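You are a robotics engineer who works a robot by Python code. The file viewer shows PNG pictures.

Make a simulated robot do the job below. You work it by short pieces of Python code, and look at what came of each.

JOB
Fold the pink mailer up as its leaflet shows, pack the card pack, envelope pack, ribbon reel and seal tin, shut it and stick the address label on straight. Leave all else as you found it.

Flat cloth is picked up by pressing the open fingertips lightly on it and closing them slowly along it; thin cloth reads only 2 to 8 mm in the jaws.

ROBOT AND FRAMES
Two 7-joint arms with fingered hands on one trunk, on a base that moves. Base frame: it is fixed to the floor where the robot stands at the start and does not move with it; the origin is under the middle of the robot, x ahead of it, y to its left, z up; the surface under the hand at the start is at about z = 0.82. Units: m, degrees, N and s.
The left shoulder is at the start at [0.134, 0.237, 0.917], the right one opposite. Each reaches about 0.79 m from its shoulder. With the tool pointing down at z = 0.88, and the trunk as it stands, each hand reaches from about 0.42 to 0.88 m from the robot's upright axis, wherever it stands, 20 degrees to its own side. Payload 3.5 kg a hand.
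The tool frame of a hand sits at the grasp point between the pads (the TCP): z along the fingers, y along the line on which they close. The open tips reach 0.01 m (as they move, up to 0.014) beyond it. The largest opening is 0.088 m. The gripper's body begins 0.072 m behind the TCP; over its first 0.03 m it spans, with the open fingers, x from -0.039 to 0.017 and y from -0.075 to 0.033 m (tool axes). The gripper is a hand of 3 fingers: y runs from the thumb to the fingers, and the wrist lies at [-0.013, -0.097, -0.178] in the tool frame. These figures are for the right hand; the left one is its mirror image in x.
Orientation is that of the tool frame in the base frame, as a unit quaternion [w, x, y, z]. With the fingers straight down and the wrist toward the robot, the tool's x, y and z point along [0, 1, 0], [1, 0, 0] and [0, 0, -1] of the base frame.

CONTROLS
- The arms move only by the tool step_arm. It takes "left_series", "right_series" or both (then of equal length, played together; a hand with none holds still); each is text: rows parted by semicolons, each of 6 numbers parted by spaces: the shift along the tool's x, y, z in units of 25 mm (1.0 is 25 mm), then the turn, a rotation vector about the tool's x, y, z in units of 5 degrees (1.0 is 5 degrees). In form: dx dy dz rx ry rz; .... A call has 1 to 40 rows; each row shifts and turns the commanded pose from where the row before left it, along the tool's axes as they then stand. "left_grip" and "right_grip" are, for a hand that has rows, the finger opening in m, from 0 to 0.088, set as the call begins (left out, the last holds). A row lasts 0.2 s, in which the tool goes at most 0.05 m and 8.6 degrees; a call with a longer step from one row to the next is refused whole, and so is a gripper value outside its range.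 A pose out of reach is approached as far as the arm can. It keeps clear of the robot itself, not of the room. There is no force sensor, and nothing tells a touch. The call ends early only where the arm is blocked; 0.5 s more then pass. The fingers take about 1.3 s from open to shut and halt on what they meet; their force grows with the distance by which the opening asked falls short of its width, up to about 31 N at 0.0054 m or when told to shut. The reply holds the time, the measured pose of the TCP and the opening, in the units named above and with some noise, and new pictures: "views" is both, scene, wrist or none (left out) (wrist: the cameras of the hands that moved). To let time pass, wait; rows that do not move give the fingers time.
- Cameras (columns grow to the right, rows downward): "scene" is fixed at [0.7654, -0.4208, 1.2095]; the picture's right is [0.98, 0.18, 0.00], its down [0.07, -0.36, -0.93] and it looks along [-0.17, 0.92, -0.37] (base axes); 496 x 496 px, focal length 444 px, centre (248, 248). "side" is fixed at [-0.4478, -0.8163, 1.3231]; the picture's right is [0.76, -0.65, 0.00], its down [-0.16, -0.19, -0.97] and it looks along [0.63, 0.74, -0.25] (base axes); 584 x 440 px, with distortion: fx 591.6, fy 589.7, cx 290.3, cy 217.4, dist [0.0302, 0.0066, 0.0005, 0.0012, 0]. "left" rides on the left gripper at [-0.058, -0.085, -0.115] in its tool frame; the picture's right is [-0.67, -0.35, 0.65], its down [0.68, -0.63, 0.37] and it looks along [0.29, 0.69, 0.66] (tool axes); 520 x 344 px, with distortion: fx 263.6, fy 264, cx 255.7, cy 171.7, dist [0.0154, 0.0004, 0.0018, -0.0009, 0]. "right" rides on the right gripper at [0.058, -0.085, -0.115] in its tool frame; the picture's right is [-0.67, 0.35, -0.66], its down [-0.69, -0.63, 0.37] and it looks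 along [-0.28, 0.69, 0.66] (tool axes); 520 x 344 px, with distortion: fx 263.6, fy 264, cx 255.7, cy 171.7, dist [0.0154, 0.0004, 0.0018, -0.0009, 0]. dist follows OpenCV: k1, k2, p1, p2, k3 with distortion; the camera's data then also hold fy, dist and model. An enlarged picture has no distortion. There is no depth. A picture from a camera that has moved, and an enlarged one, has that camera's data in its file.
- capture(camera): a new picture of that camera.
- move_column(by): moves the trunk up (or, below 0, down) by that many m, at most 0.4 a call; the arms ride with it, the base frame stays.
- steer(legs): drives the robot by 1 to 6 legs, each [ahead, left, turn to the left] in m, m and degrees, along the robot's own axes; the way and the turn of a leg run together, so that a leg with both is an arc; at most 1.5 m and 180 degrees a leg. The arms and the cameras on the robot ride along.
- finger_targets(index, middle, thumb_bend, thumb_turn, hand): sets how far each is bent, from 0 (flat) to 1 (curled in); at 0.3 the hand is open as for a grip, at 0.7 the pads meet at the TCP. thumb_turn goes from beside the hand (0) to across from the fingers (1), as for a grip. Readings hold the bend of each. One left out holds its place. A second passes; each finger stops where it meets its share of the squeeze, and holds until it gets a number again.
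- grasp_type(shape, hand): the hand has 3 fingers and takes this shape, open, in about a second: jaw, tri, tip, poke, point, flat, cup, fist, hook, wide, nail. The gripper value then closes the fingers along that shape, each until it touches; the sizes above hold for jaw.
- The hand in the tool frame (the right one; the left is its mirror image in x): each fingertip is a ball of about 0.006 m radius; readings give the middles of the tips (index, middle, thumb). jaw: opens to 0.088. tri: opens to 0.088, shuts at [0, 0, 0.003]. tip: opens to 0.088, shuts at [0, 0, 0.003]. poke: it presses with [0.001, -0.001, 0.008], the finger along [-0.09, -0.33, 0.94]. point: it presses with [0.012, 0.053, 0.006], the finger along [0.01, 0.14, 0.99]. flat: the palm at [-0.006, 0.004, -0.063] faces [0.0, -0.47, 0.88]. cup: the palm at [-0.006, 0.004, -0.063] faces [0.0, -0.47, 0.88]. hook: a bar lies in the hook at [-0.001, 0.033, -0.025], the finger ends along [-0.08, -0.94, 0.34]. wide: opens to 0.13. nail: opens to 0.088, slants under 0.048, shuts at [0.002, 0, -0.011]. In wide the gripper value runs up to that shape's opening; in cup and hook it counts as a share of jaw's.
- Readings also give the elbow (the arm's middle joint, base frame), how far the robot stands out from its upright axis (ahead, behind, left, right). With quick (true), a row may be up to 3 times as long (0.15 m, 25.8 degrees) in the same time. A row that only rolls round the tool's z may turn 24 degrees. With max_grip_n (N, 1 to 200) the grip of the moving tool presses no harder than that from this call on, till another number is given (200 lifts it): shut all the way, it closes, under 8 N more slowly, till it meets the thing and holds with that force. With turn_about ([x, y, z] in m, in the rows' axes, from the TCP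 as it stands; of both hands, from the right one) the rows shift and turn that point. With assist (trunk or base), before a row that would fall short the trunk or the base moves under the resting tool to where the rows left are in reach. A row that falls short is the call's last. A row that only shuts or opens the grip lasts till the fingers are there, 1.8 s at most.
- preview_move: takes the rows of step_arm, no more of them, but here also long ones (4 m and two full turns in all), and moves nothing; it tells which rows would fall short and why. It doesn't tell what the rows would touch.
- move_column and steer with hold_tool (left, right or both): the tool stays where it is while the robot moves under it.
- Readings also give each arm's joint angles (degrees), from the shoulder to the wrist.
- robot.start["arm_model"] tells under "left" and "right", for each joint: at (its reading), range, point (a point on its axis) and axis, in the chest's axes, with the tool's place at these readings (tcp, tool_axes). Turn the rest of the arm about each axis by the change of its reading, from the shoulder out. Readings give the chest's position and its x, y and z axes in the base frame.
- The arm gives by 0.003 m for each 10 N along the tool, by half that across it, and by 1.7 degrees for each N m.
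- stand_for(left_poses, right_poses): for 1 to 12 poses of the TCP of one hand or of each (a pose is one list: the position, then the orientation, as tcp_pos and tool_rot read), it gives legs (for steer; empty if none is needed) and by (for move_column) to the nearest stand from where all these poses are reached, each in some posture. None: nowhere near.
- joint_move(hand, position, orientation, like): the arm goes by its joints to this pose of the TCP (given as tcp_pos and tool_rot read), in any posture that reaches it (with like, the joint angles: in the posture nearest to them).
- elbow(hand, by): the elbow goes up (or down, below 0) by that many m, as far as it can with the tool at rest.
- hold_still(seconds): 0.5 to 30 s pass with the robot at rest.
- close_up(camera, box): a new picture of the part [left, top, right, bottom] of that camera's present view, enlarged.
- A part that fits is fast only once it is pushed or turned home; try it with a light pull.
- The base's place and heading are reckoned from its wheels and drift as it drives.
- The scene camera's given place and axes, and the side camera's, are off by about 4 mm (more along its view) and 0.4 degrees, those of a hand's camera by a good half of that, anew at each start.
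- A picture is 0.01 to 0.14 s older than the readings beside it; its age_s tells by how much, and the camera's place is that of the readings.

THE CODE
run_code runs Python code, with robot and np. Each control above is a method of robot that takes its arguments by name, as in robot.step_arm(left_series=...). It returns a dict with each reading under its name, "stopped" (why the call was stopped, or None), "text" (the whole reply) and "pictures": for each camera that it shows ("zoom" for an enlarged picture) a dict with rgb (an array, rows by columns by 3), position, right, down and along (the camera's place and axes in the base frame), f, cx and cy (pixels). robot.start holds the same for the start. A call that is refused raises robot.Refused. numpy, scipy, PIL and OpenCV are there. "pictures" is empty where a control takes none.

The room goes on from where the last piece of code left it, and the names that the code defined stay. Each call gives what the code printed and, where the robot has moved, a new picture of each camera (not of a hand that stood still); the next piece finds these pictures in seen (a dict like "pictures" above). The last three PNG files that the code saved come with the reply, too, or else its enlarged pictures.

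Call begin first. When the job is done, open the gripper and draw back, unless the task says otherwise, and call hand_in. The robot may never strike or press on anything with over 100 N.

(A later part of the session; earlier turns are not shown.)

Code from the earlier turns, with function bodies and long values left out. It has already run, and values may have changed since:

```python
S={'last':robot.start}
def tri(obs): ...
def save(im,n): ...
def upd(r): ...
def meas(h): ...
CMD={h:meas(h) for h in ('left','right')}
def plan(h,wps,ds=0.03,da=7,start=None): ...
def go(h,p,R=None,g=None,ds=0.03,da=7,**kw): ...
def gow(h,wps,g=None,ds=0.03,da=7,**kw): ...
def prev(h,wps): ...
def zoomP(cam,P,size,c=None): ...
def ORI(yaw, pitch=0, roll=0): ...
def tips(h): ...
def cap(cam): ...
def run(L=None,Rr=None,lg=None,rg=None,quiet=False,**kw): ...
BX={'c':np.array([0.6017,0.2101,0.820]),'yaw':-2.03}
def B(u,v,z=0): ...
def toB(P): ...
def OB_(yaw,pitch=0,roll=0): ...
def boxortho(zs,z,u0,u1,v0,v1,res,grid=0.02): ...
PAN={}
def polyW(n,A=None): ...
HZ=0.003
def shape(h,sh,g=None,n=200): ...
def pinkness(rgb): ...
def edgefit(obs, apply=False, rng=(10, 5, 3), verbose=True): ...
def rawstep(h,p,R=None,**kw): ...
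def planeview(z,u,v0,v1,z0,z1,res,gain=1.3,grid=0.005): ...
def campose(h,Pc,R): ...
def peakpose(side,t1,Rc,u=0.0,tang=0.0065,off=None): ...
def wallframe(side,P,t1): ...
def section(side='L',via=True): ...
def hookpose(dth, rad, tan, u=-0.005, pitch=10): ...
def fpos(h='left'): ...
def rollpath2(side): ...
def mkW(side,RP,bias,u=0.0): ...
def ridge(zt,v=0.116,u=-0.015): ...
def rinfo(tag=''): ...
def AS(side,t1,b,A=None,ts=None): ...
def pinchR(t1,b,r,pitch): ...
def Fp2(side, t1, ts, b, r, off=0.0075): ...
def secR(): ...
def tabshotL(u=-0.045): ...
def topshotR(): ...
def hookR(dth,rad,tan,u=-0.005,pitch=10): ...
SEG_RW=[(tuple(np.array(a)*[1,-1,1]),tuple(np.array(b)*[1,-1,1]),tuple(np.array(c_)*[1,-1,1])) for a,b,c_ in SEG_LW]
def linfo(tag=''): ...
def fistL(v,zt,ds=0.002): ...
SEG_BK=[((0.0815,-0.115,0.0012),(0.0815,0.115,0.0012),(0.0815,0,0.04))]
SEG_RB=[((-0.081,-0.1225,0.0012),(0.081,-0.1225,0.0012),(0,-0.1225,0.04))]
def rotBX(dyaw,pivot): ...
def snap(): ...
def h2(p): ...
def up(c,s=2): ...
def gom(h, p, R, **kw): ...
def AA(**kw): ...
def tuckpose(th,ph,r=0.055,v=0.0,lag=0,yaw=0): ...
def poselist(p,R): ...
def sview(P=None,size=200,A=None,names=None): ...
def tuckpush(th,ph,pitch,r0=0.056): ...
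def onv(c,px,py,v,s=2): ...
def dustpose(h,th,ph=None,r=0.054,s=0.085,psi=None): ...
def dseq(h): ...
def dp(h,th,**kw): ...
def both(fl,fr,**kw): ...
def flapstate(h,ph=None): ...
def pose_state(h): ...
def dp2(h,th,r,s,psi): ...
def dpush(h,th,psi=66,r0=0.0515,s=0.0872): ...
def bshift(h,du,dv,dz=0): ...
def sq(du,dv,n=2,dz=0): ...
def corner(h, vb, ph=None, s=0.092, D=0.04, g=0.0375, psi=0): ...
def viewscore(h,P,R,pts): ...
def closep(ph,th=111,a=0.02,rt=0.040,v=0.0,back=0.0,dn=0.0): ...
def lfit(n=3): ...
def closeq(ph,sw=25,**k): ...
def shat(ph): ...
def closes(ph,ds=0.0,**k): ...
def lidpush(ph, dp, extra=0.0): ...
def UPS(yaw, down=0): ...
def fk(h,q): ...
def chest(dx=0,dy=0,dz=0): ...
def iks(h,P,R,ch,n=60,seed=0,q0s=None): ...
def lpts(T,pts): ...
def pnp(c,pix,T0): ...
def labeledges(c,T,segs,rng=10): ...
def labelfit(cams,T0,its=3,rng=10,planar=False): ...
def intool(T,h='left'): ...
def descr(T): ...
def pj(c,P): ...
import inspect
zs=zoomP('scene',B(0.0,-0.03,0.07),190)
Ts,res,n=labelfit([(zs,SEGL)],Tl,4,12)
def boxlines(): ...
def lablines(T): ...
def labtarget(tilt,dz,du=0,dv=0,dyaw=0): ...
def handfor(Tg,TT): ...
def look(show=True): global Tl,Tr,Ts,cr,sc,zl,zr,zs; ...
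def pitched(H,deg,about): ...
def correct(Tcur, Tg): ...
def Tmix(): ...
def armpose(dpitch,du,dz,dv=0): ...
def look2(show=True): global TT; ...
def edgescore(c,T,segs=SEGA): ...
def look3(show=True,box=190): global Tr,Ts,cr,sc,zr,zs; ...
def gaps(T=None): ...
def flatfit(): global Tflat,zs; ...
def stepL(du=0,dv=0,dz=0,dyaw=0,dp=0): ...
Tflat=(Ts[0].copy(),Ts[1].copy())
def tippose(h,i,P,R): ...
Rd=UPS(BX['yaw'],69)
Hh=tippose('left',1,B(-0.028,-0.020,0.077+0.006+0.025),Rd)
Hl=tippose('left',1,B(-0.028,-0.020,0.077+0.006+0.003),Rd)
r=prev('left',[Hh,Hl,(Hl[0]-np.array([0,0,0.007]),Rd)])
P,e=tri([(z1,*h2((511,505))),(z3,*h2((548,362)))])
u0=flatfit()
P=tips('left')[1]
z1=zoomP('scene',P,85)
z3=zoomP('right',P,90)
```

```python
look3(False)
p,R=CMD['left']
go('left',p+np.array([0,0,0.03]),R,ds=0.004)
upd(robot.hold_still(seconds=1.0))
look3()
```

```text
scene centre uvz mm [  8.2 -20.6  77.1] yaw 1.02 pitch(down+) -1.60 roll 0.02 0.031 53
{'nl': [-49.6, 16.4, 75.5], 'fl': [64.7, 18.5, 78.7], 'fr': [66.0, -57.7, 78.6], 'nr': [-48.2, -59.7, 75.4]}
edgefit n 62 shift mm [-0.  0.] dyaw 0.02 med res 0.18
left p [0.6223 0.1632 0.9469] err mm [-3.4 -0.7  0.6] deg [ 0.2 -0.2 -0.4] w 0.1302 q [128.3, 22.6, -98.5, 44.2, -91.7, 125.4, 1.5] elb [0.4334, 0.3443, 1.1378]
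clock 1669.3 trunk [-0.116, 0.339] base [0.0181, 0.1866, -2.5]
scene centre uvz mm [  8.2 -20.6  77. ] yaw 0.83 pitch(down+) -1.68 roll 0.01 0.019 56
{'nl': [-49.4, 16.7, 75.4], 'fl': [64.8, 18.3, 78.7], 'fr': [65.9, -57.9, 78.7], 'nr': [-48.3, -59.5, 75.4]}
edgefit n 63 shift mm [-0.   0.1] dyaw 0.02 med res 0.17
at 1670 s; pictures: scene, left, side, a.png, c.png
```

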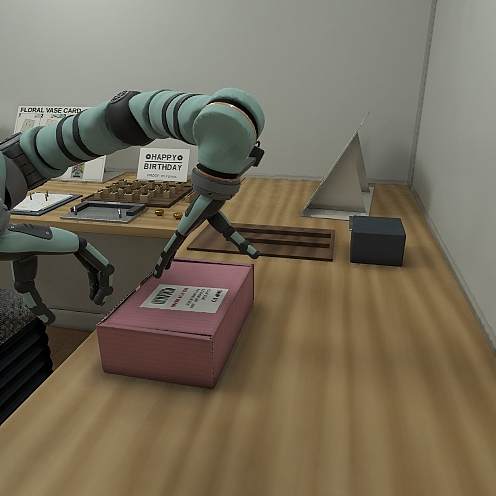

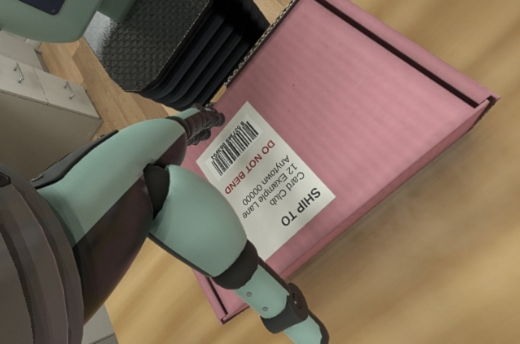

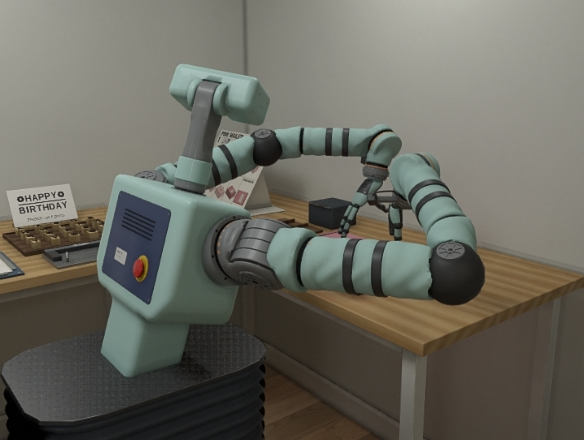

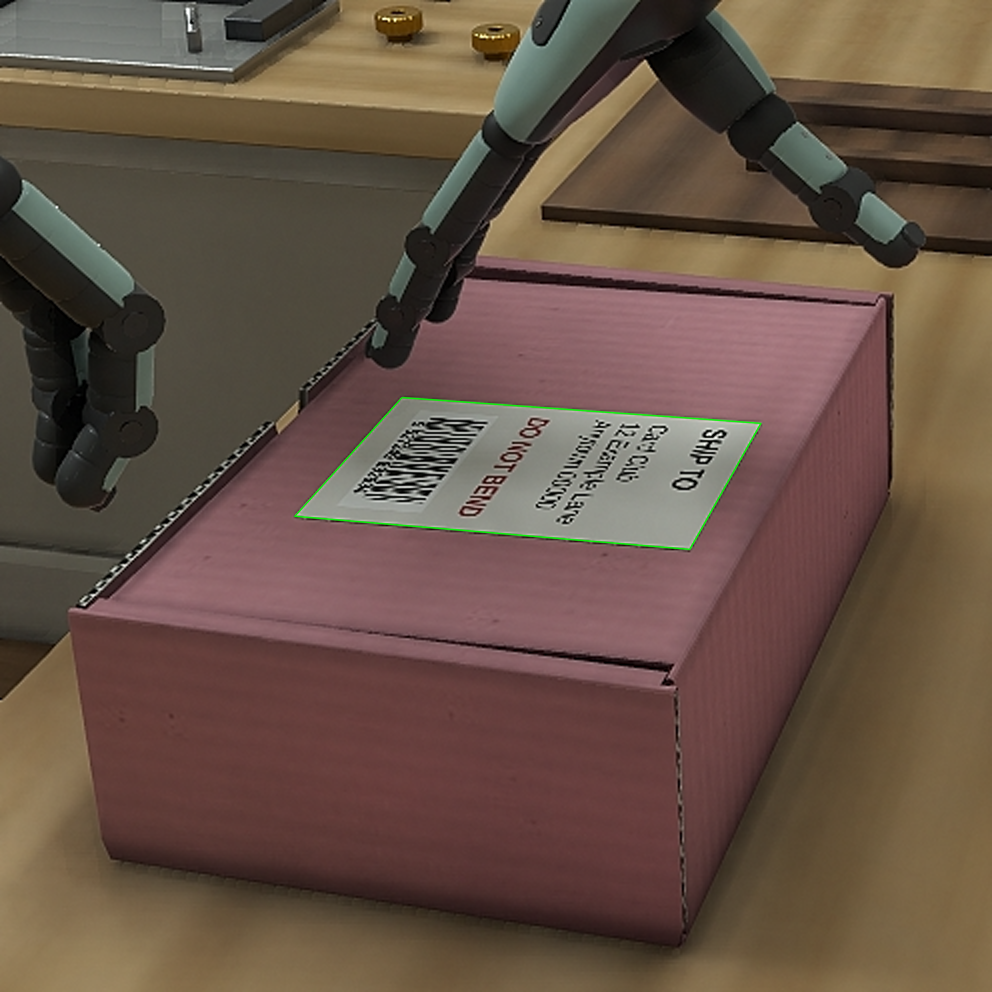

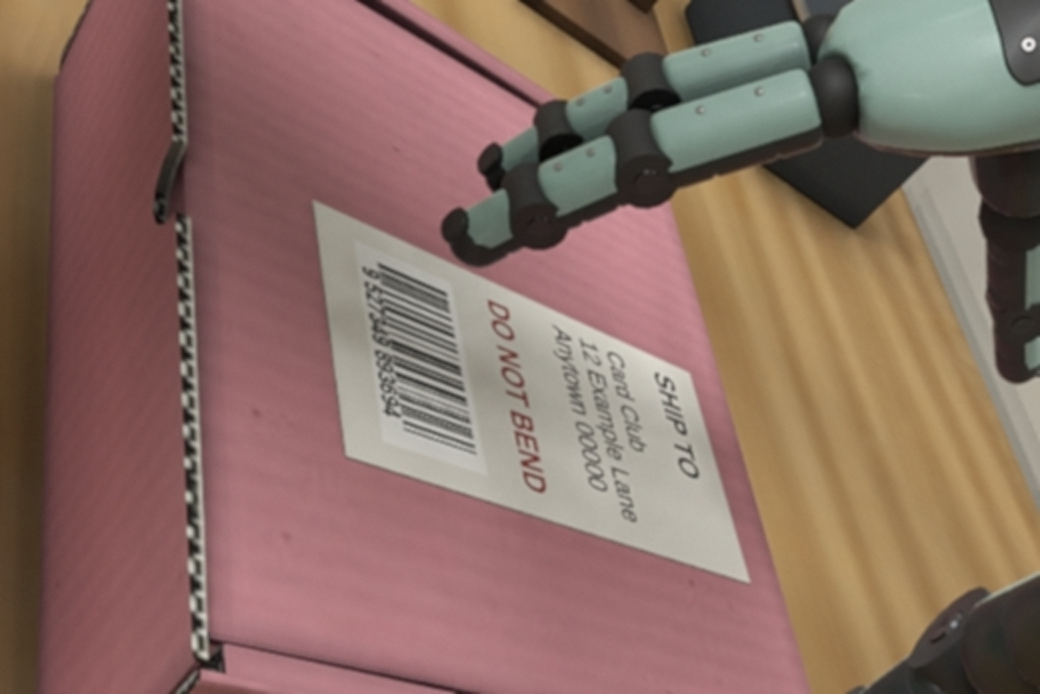

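```python
for k in ('front','back','lid','tuck','dustL','dustR'): print(k,PAN[k])
print(HZ)
for k in ('lid','tuck','dustL'):
    print(k,[np.round(toB(P)*1000,1).tolist() for P in polyW(k,AA(lid=93.7))])
```

```text
front ('base', (-0.08, 0), (-1, 0), array([[-0.08 , -0.117],
       [-0.154, -0.117],
       [-0.154,  0.117],
       [-0.08 ,  0.117]]))
back ('base', (0.08, 0), (1, 0), array([[ 0.08 , -0.117],
       [ 0.155, -0.117],
       [ 0.155,  0.117],
       [ 0.08 ,  0.117]]))
lid ('back', (0.155, 0), (1, 0), array([[ 0.155, -0.11 ],
       [ 0.31 , -0.11 ],
       [ 0.31 ,  0.11 ],
       [ 0.155,  0.11 ]]))
tuck ('lid', (0.31, 0), (1, 0), array([[ 0.31  , -0.1055],
       [ 0.36  , -0.1055],
       [ 0.374 , -0.099 ],
       [ 0.38  , -0.085 ],
       [ 0.38  ,  0.085 ],
       [ 0.374 ,  0.099 ],
       [ 0.36  ,  0.1055],
       [ 0.31  ,  0.1055]]))
dustL ('lid', (0, 0.11), (0, 1), array([[0.158, 0.11 ],
       [0.165, 0.135],
       [0.19 , 0.158],
       [0.223, 0.176],
       [0.28 , 0.176],
       [0.303, 0.11 ]]))
dustR ('lid', (0, -0.11), (0, -1), array([[ 0.158, -0.11 ],
       [ 0.165, -0.135],
       [ 0.19 , -0.158],
       [ 0.223, -0.176],
       [ 0.28 , -0.176],
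       [ 0.303, -0.11 ]]))
0.003
lid [[82.6, -110.0, 78.0], [-72.3, -110.0, 73.4], [-72.3, 110.0, 73.4], [82.6, 110.0, 78.0]]
tuck [[-72.3, -105.5, 73.4], [-70.8, -105.5, 23.4], [-70.4, -99.0, 9.4], [-70.2, -85.0, 3.4], [-70.2, 85.0, 3.4], [-70.4, 99.0, 9.4], [-70.8, 105.5, 23.4], [-72.3, 105.5, 73.4]]
dustL [[79.6, 110.0, 77.9], [73.4, 110.0, 52.7], [49.1, 110.0, 28.9], [16.6, 110.0, 10.0], [-40.4, 110.0, 8.3], [-65.3, 110.0, 73.6]]
at 1670 s; pictures: none, as the robot has not moved
```

```python
p,R=CMD['left']
wl=[(p+np.array([0,0,0.03]),R),(B(0.04,0.10,0.17),UPS(BX['yaw'],69)),(B(0.04,0.20,0.17),UPS(BX['yaw'],69))]
r=prev('left',wl)
if 'every row' in r['text']:
    gow('left',wl,ds=0.02,da=5)
    shape('left','jaw',0.06)
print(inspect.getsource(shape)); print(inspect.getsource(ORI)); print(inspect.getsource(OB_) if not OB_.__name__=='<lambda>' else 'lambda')
p,R=CMD['right']
wr=[(B(-0.03,-0.17,0.16),OB_(40,0)),(B(0.008,-0.02,0.13),OB_(25,0))]
r=prev('right',wr+[(B(0.05,0.005,0.08),OB_(25,0)),(B(-0.035,-0.045,0.08),OB_(25,0)),(B(-0.035,0.005,0.08),OB_(25,0))])
```

```text
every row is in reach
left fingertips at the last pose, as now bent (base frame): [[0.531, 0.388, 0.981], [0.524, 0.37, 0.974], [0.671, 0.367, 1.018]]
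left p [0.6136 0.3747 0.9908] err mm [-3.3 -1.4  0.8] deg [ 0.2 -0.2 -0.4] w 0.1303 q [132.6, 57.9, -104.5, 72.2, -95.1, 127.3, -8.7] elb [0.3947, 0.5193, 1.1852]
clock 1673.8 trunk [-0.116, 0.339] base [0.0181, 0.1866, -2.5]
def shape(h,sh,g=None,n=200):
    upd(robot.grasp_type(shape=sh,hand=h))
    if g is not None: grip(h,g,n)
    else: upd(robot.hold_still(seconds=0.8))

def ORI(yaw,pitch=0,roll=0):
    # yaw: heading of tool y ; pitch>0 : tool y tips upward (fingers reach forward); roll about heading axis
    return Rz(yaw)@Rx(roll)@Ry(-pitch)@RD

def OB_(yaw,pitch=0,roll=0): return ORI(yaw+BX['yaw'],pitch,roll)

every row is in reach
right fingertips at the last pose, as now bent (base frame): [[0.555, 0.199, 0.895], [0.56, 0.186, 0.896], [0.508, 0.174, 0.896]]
at 1676 s; pictures: scene, left, side
```

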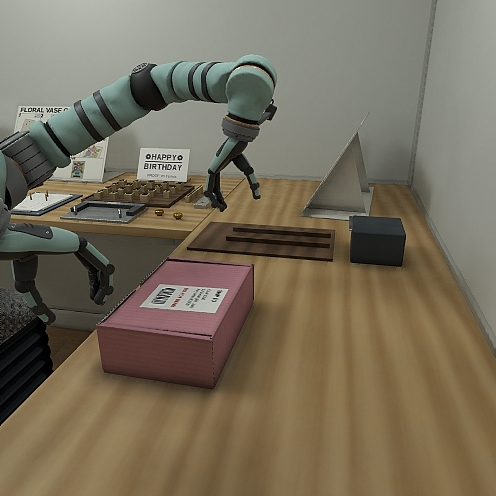

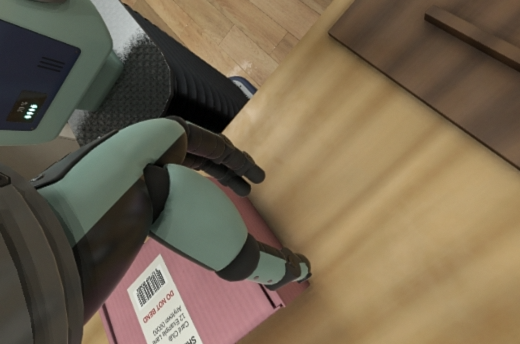

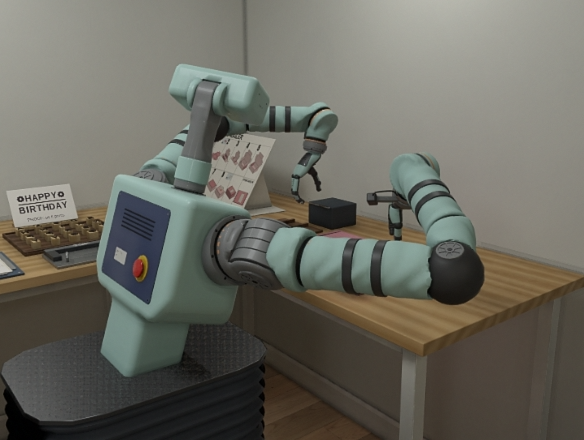

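```python
shape('right','poke')
print(S['last']['right_fingertips'],S['last']['right_bend'])
Tflat=(Ts[0].copy(),Ts[1].copy())
RP=OB_(25,20)
TIP=np.array(S['last']['right_fingertips'][0])
def onlab(a,b,h):
    # pose with the index ball h above label point (a along, b across)
    P=Tflat[0]+Tflat[1]@np.array([a,b,0])+np.array([0,0,0.006+h]); return (P-RP@TIP,RP)
wr=[(B(-0.03,-0.15,0.16),OB_(40,15)),onlab(0,0,0.04)]
r=prev('right',wr+[onlab(0.045,0.026,0),onlab(0.045,-0.026,0),onlab(-0.045,-0.026,0),onlab(-0.045,0.026,0)])
if 'every row' in r['text']:
    gow('right',wr,ds=0.02,da=5)
    gow('right',[onlab(0,0,0.004)],ds=0.005)
    print([np.round(toB(t)*1000,1) for t in tips('right')])
    P=tips('right')[0]
    sc=cap('scene'); z1=zoomP('scene',P,130); save(up(z1),'a.png')
```

```text
[[0.002, 0.0002, 0.0036], [-0.0083, -0.0021, -0.0388], [0.0051, -0.003, -0.0339]] [0.71, 0.93, 1.0, 1.0]
every row is in reach
right fingertips at the last pose, as now bent (base frame): [[0.53, 0.184, 0.902], [0.518, 0.168, 0.94], [0.515, 0.181, 0.935]]
right p [0.5737 0.1557 0.9458] err mm [-1.3  1.  -0.6] deg [-0.1  0.2  0.3] w 0.0 q [89.1, 47.4, -50.7, 121.8, 70.0, -96.9, 92.1] elb [0.4006, -0.1853, 0.9976]
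clock 1681.1 trunk [-0.116, 0.339] base [0.0181, 0.1866, -2.5]
right p [0.5747 0.1567 0.9106] err mm [-0.3  2.   0.2] deg [-0.   0.2  0.4] w 0.0 q [84.3, 46.5, -52.5, 122.5, 63.3, -94.2, 91.4] elb [0.3974, -0.1918, 0.9747]
clock 1683.4 trunk [-0.116, 0.339] base [0.0181, 0.1866, -2.5]
[array([  7.8, -18.6,  87.3]), array([ -2.7, -35.1, 126.4]), array([ -7.7, -22.6, 121.5])]
at 1683 s; pictures: scene, right, side, a.png
```

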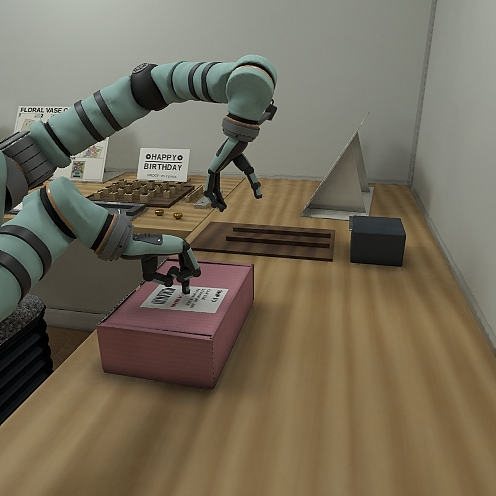

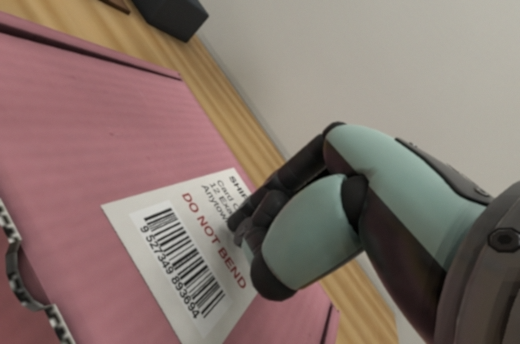

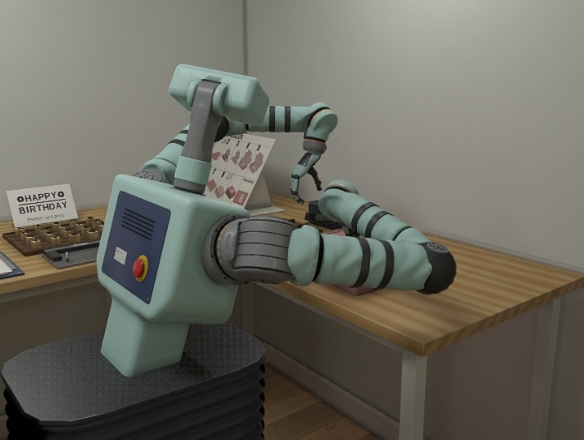

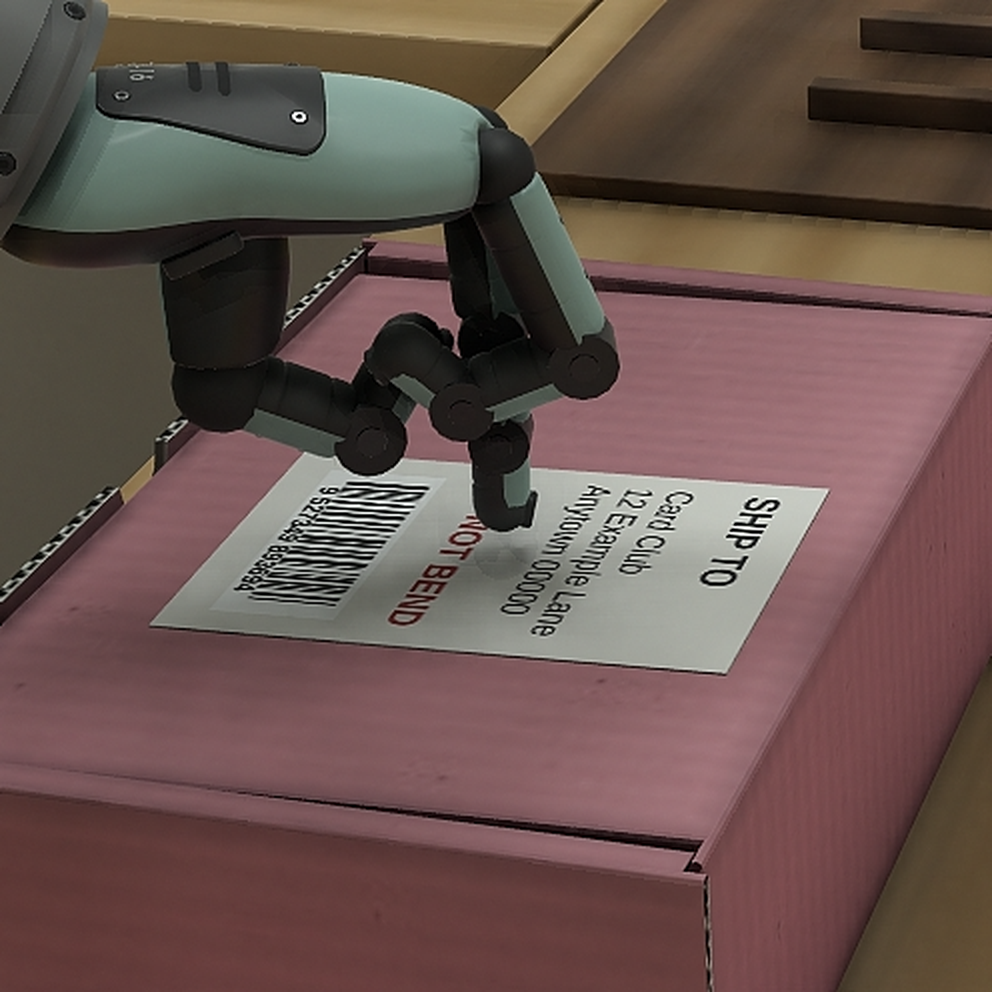

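```python
def ez(): return (meas('right')[0]-CMD['right'][0])[2]*1000
e0=ez(); print('e0',e0)
for h in [0.001,0,-0.001,-0.002,-0.003,-0.004,-0.005,-0.006]:
    run(Rr=plan('right',[onlab(0,0,h)],0.001),quiet=True)
    e=ez(); print(h,round(e,2),np.round(toB(tips('right')[0])*1000,1),S['last']['right_fingertips'][0])
    if e-e0>2.3: break
upd(robot.hold_still(seconds=1.0)); print(ez())
look3(False)
sc=cap('scene'); z1=zoomP('scene',B(-0.01,-0.02,0.07),150); save(up(z1),'a.png')
```

```text
e0 0.2474759712040031
0.001 -1.25 [  7.3 -20.5  82.8] [0.002, 0.0002, 0.0036]
0 0.05 [  7.7 -21.3  83.1] [0.002, 0.0002, 0.0036]
-0.001 0.05 [  7.7 -20.4  82.1] [0.002, 0.0002, 0.0036]
-0.002 1.05 [  7.5 -20.8  82.1] [0.002, 0.0002, 0.0036]
-0.003 1.65 [  6.6 -20.2  81.7] [0.002, 0.0002, 0.0036]
-0.004 2.45 [  6.7 -20.2  81.5] [0.002, 0.0002, 0.0036]
-0.005 3.25 [  6.4 -20.2  81.3] [0.002, 0.0002, 0.0036]
1.74747597120406
scene centre uvz mm [  8.2 -20.5  76.8] yaw 1.01 pitch(down+) -1.66 roll -0.09 0.031 53
{'nl': [-49.6, 16.6, 75.1], 'fl': [64.7, 18.6, 78.4], 'fr': [66.0, -57.6, 78.5], 'nr': [-48.2, -59.6, 75.2]}
edgefit n 62 shift mm [ 0.1 -0. ] dyaw -0.02 med res 0.14
at 1688 s; pictures: scene, right, side, a.png
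```

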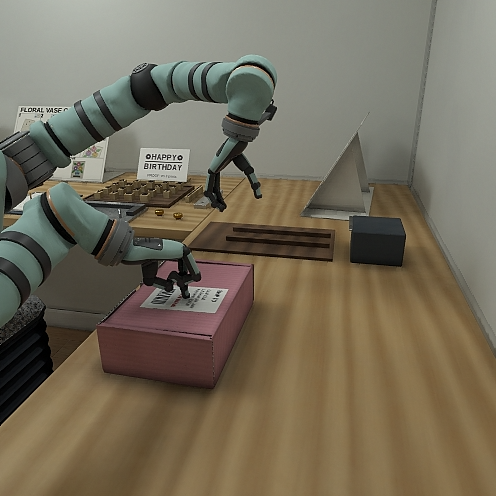

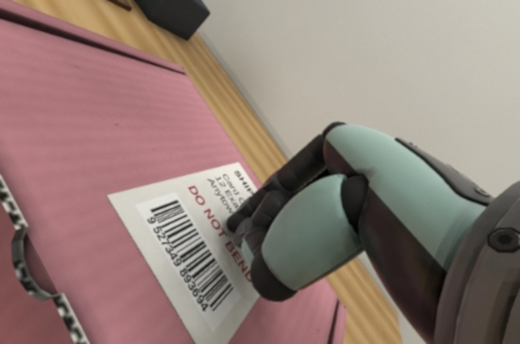

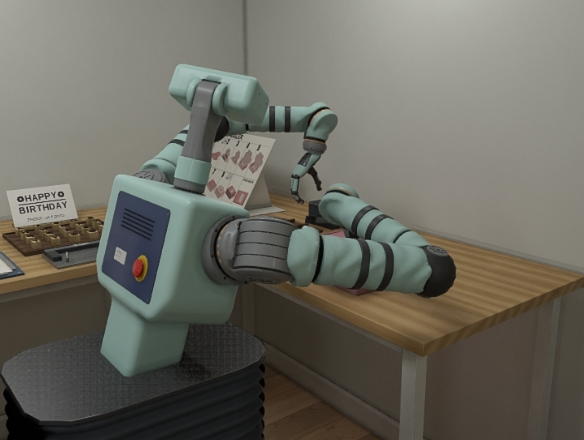

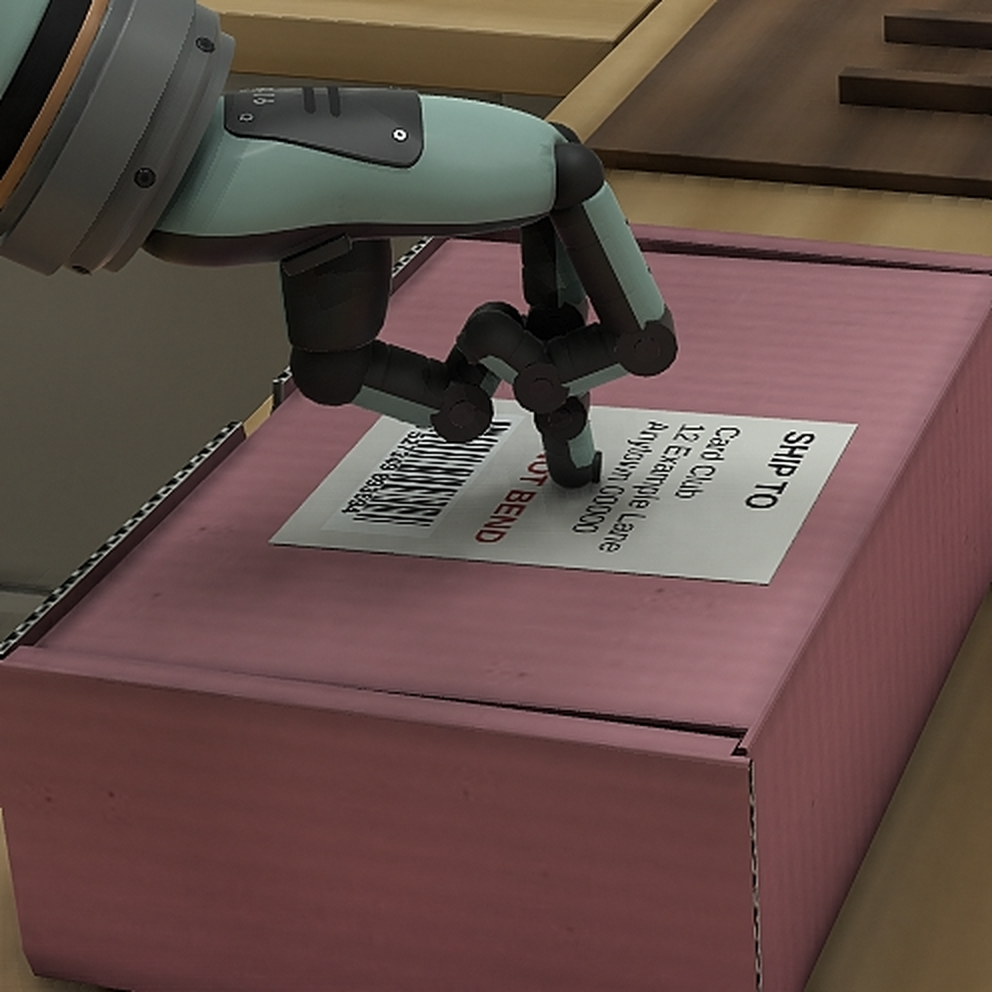

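```python
pts=[(0.024,0),(0.047,0),(0.047,0.028),(0,0.028),(-0.047,0.028),(-0.047,0),(-0.024,0),(-0.047,-0.028),(0,-0.028),(0.047,-0.028)]
last=(0,0)
for a,b in pts:
    ps=plan('right',[onlab(*last,0.006)],0.004)
    ps+=plan('right',[onlab(a,b,0.006)],0.015,start=ps[-1]); ps+=[ps[-1]]
    ps+=plan('right',[onlab(a,b,0.001)],0.003,start=ps[-1])
    ps+=plan('right',[onlab(a,b,-0.0048)],0.0012,start=ps[-1]); ps+=[ps[-1]]*3
    ok=run(Rr=ps,quiet=True); last=(a,b)
    print((a,b),ok,round(ez(),1),np.round(toB(tips('right')[0])*1000,1))
    if not ok or ez()>6: break
go('right',*onlab(*last,0.03),ds=0.005)
look3()
```

```text
(0.024, 0) True 1.4 [ 33.  -19.3  81. ]
(0.047, 0) True 3.0 [ 55.1 -20.   83.1]
(0.047, 0.028) True 2.4 [54.2  7.6 82.5]
(0, 0.028) True 1.6 [ 7.2  6.5 81. ]
(-0.047, 0.028) True 2.2 [-39.8   6.2  79.7]
(-0.047, 0) True 1.9 [-40.7 -21.2  79.9]
(-0.024, 0) True 2.3 [-17.8 -21.2  80.9]
(-0.047, -0.028) True 2.1 [-40.9 -50.3  80.2]
(0, -0.028) True 1.9 [  8.  -48.2  81.3]
(0.047, -0.028) True 0.9 [ 54.7 -47.8  81.7]
right p [0.6196 0.1246 0.9396] err mm [-1.5 -0.8  1.9] deg [-0.1  0.   0.4] w 0.0 q [85.0, 49.8, -47.4, 114.3, 67.6, -86.8, 78.9] elb [0.3926, -0.2033, 0.985]
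clock 1725.5 trunk [-0.116, 0.339] base [0.0181, 0.1866, -2.5]
scene centre uvz mm [  8.1 -20.1  76.7] yaw 0.86 pitch(down+) -1.72 roll 0.03 0.017 56
{'nl': [-49.6, 17.2, 75.0], 'fl': [64.6, 18.9, 78.4], 'fr': [65.7, -57.3, 78.4], 'nr': [-48.5, -59.0, 74.9]}
edgefit n 62 shift mm [0.  0.1] dyaw -0.04 med res 0.15
at 1726 s; pictures: scene, right, side, a.png, c.png
```

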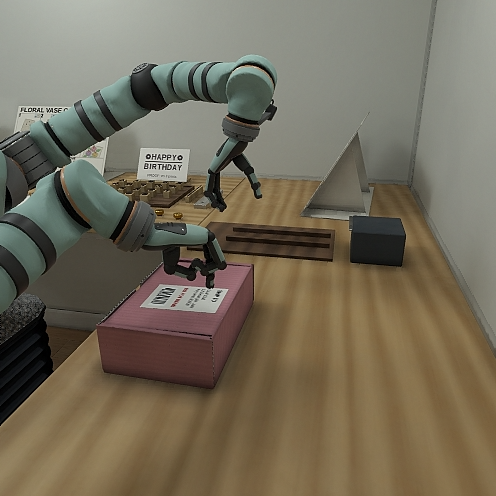

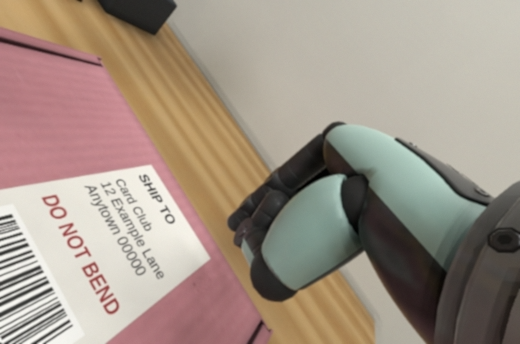

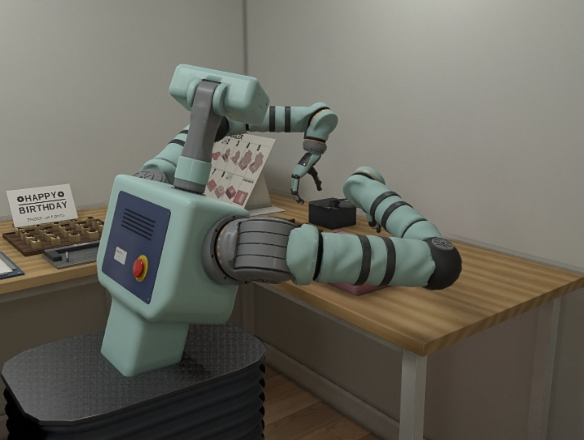

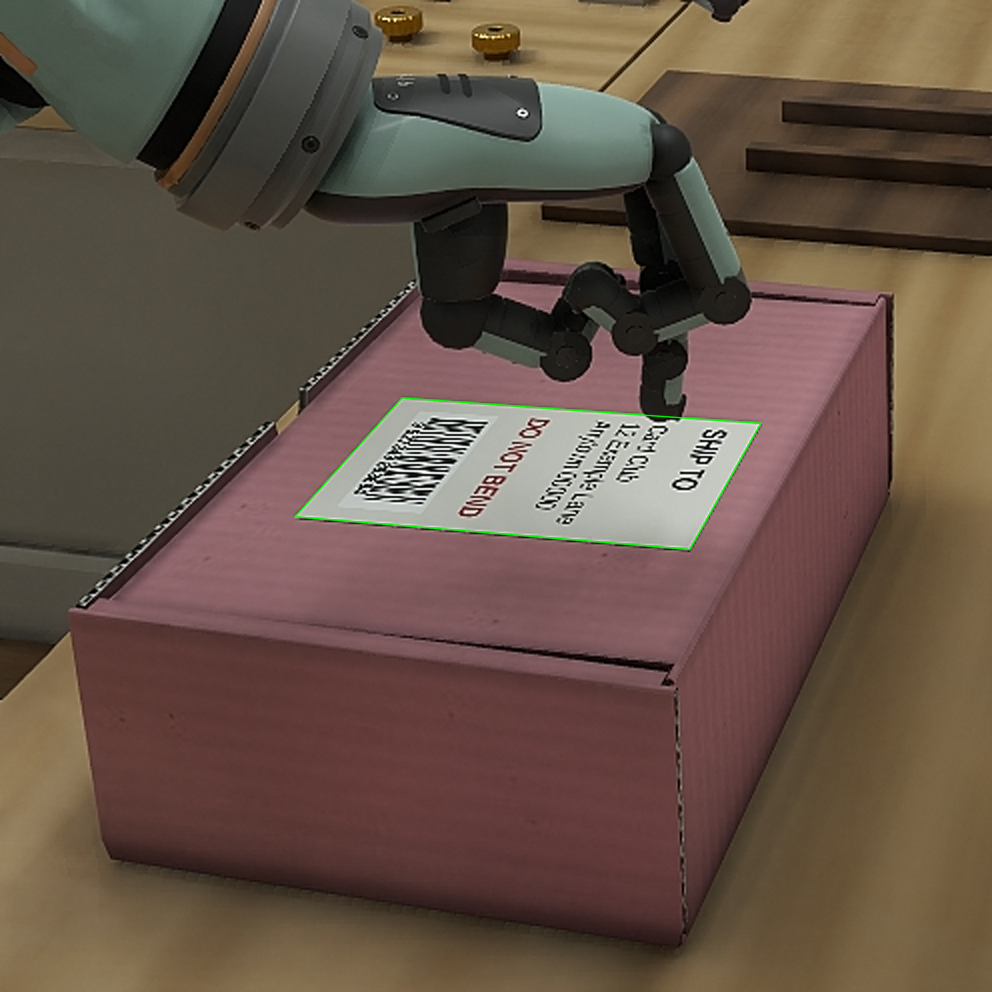

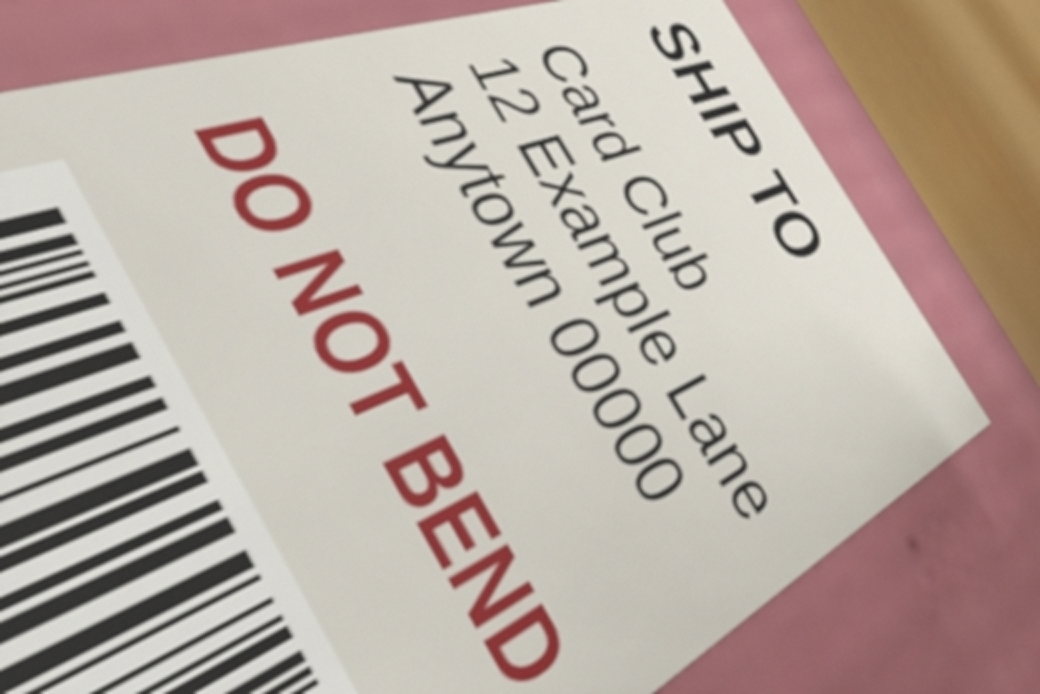

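```python
gow('right',[onlab(0,0,0.02),onlab(0,0,0.002)],ds=0.01)
upd(robot.hold_still(seconds=0.5)); e0=ez(); print('e0',e0)
for h in [-0.003,-0.005,-0.006,-0.007]:
    run(Rr=plan('right',[onlab(0,0,h)],0.001),quiet=True)
    e=ez(); print(h,round(e,2),np.round(toB(tips('right')[0])*1000,1),S['last']['right_fingertips'][0])
    if e>4.3 or toB(tips('right')[0])[2]<0.079: break
upd(robot.hold_still(seconds=1.5)); print(ez())
go('right',*onlab(0,0,0.012),ds=0.003)
gow('right',[onlab(0,0,0.06),(B(-0.03,-0.16,0.19),OB_(45,15))],ds=0.02,da=5)
shape('right','jaw',0.088)
look3()
```

```text
right p [0.5721 0.1536 0.9098] err mm [-2.9 -1.1  1.4] deg [0.1 0.2 0.6] w 0.0 q [83.1, 46.2, -51.5, 123.0, 63.3, -95.1, 91.1] elb [0.3943, -0.1917, 0.9689]
clock 1727.5 trunk [-0.116, 0.339] base [0.0181, 0.1866, -2.5]
e0 1.547475971204082
-0.003 1.15 [  6.6 -20.3  82.9] [0.0021, 0.0013, 0.0022]
-0.005 1.85 [  7.5 -20.2  81.2] [0.0022, 0.002, 0.0029]
-0.006 2.95 [  7.1 -20.   81.3] [0.0022, 0.002, 0.0029]
-0.007 3.65 [  7.2 -20.3  80.6] [0.0021, 0.0011, 0.003]
3.8474759712040507
right p [0.5738 0.1549 0.9186] err mm [-1.2  0.2  0.2] deg [-0.   0.1  0.4] w 0.0 q [84.4, 46.3, -50.8, 122.7, 65.1, -95.9, 91.1] elb [0.3955, -0.1913, 0.9746]
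clock 1734.6 trunk [-0.116, 0.339] base [0.0181, 0.1866, -2.5]
right p [0.5289 0.0194 1.0129] err mm [-2.3 -0.1  2.9] deg [ 0.2 -0.1  0.5] w 0.0 q [76.0, 75.6, -24.8, 123.3, 108.9, -78.7, 44.6] elb [0.2976, -0.3048, 1.0341]
clock 1737.3 trunk [-0.116, 0.339] base [0.0181, 0.1866, -2.5]
scene centre uvz mm [  8.1 -20.2  76.7] yaw 0.87 pitch(down+) -1.74 roll -0.00 0.009 56
{'nl': [-49.6, 17.1, 75.0], 'fl': [64.6, 18.8, 78.5], 'fr': [65.8, -57.4, 78.5], 'nr': [-48.4, -59.1, 75.0]}
edgefit n 64 shift mm [ 0. -0.] dyaw 0.03 med res 0.14
at 1739 s; pictures: scene, right, side, a.png, c.png
```

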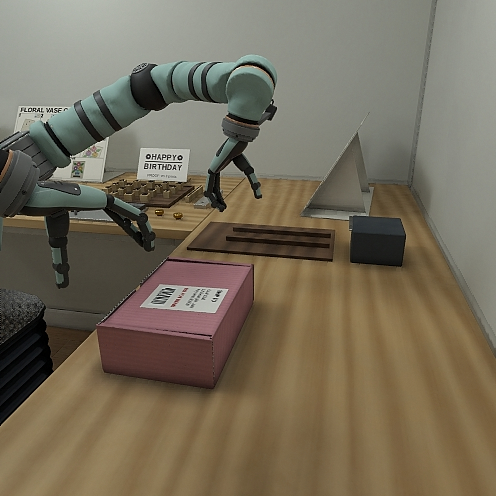

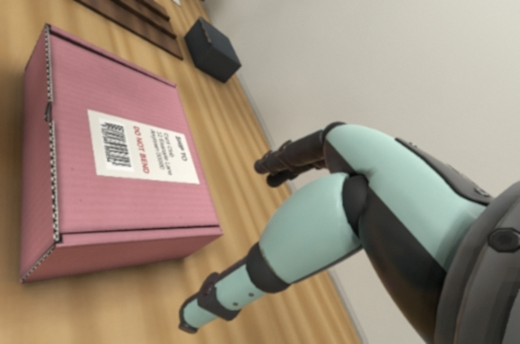

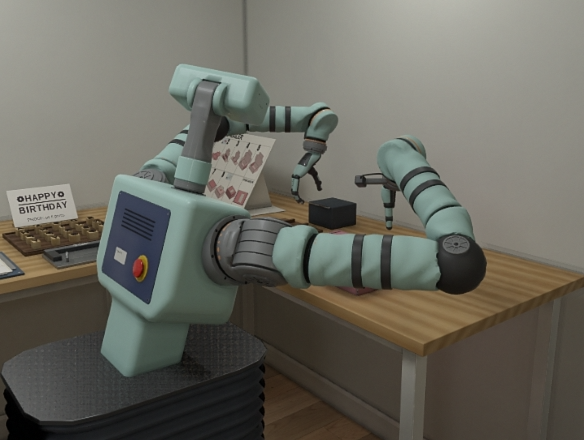

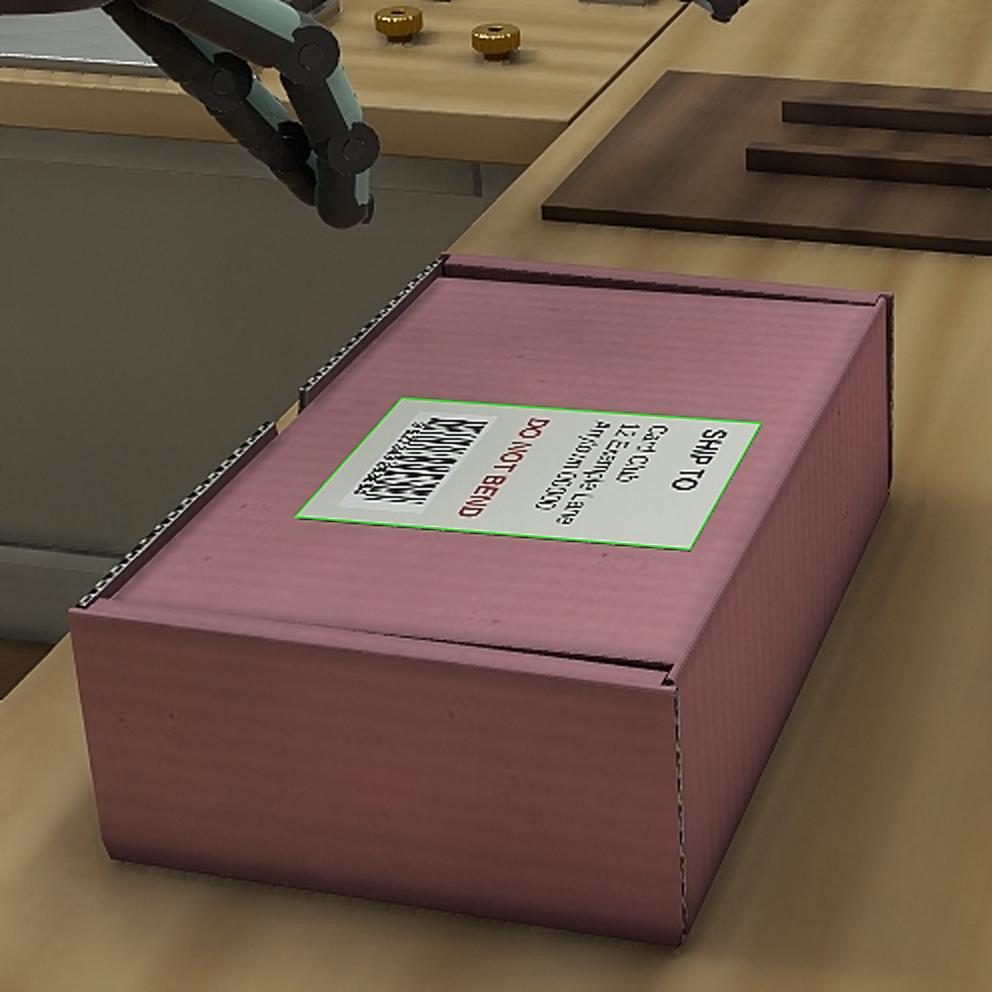

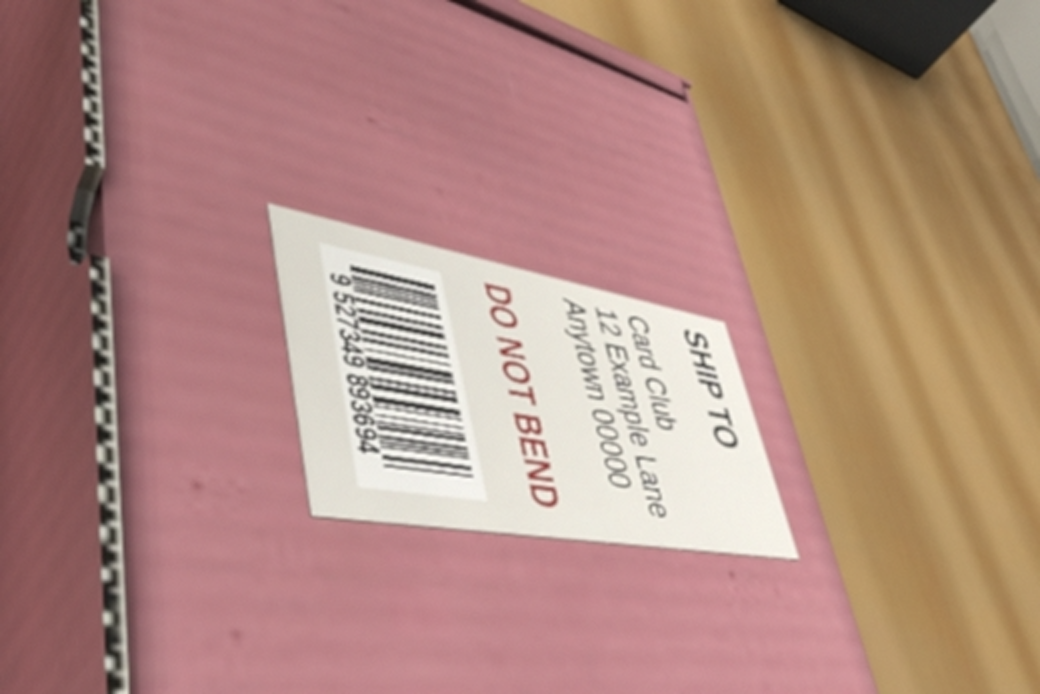

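```python
pl,Rl_=CMD['left']; pr,Rr_=CMD['right']
wl=[(pl+np.array([-0.01,0,0.07]),Rl_)]; wr=[(pr+np.array([-0.02,-0.03,0.05]),Rr_)]
r1=prev('left',wl); r2=prev('right',wr)
if 'every row' in r1['text'] and 'every row' in r2['text']:
    run(L=plan('left',wl,0.015),Rr=plan('right',wr,0.015),lg=0.088,rg=0.088,max_grip_n=200)
upd(robot.hold_still(seconds=8))
look3(False)
sc=cap('scene'); cr=cap('right')
st=robot.start['pictures']['scene']['rgb']
save(np.hstack([st,sc['rgb']]).astype(np.uint8),'a.png')
zr2=zoomP('right',B(0,0,0.07),230,cr)
save(np.vstack([boxortho([zs],0.0768,-0.1,0.1,-0.14,0.14,0.0004),boxortho([zr2],0.0768,-0.1,0.1,-0.14,0.14,0.0004)]),'b.png')
cs=cap('side'); save(np.hstack([robot.start['pictures']['side']['rgb'],cs['rgb']]).astype(np.uint8),'c.png')
```

```text
every row is in reach
left fingertips at the last pose, as now bent (base frame): [[0.572, 0.381, 1.044], [0.571, 0.367, 1.045], [0.638, 0.373, 1.071]]
every row is in reach
right fingertips at the last pose, as now bent (base frame): [[0.541, 0.025, 1.072], [0.552, 0.016, 1.071], [0.474, -0.043, 1.047]]
left p [0.6047 0.373  1.0605] err mm [-2.2 -3.1  0.5] deg [ 0.2 -0.2 -0.4] w 0.0827 q [141.8, 55.8, -109.8, 65.4, -97.5, 139.6, -20.0] elb [0.3763, 0.5035, 1.2196]
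right p [ 0.5096 -0.0112  1.0603] err mm [-1.6 -0.7  0.3] deg [0.2 0.2 0.5] w 0.0879 q [78.7, 83.1, -20.1, 120.8, 121.6, -81.6, 41.4] elb [0.2732, -0.3206, 1.0643]
clock 1740.3 trunk [-0.116, 0.339] base [0.0181, 0.1866, -2.5]
scene centre uvz mm [  8.1 -20.2  76.7] yaw 0.86 pitch(down+) -1.75 roll 0.00 0.009 56
{'nl': [-49.6, 17.0, 75.0], 'fl': [64.7, 18.8, 78.5], 'fr': [65.8, -57.4, 78.5], 'nr': [-48.4, -59.1, 75.0]}
edgefit n 62 shift mm [-0. -0.] dyaw 0.02 med res 0.17
at 1748 s; pictures: scene, right, left, side, a.png, b.png, c.png
```

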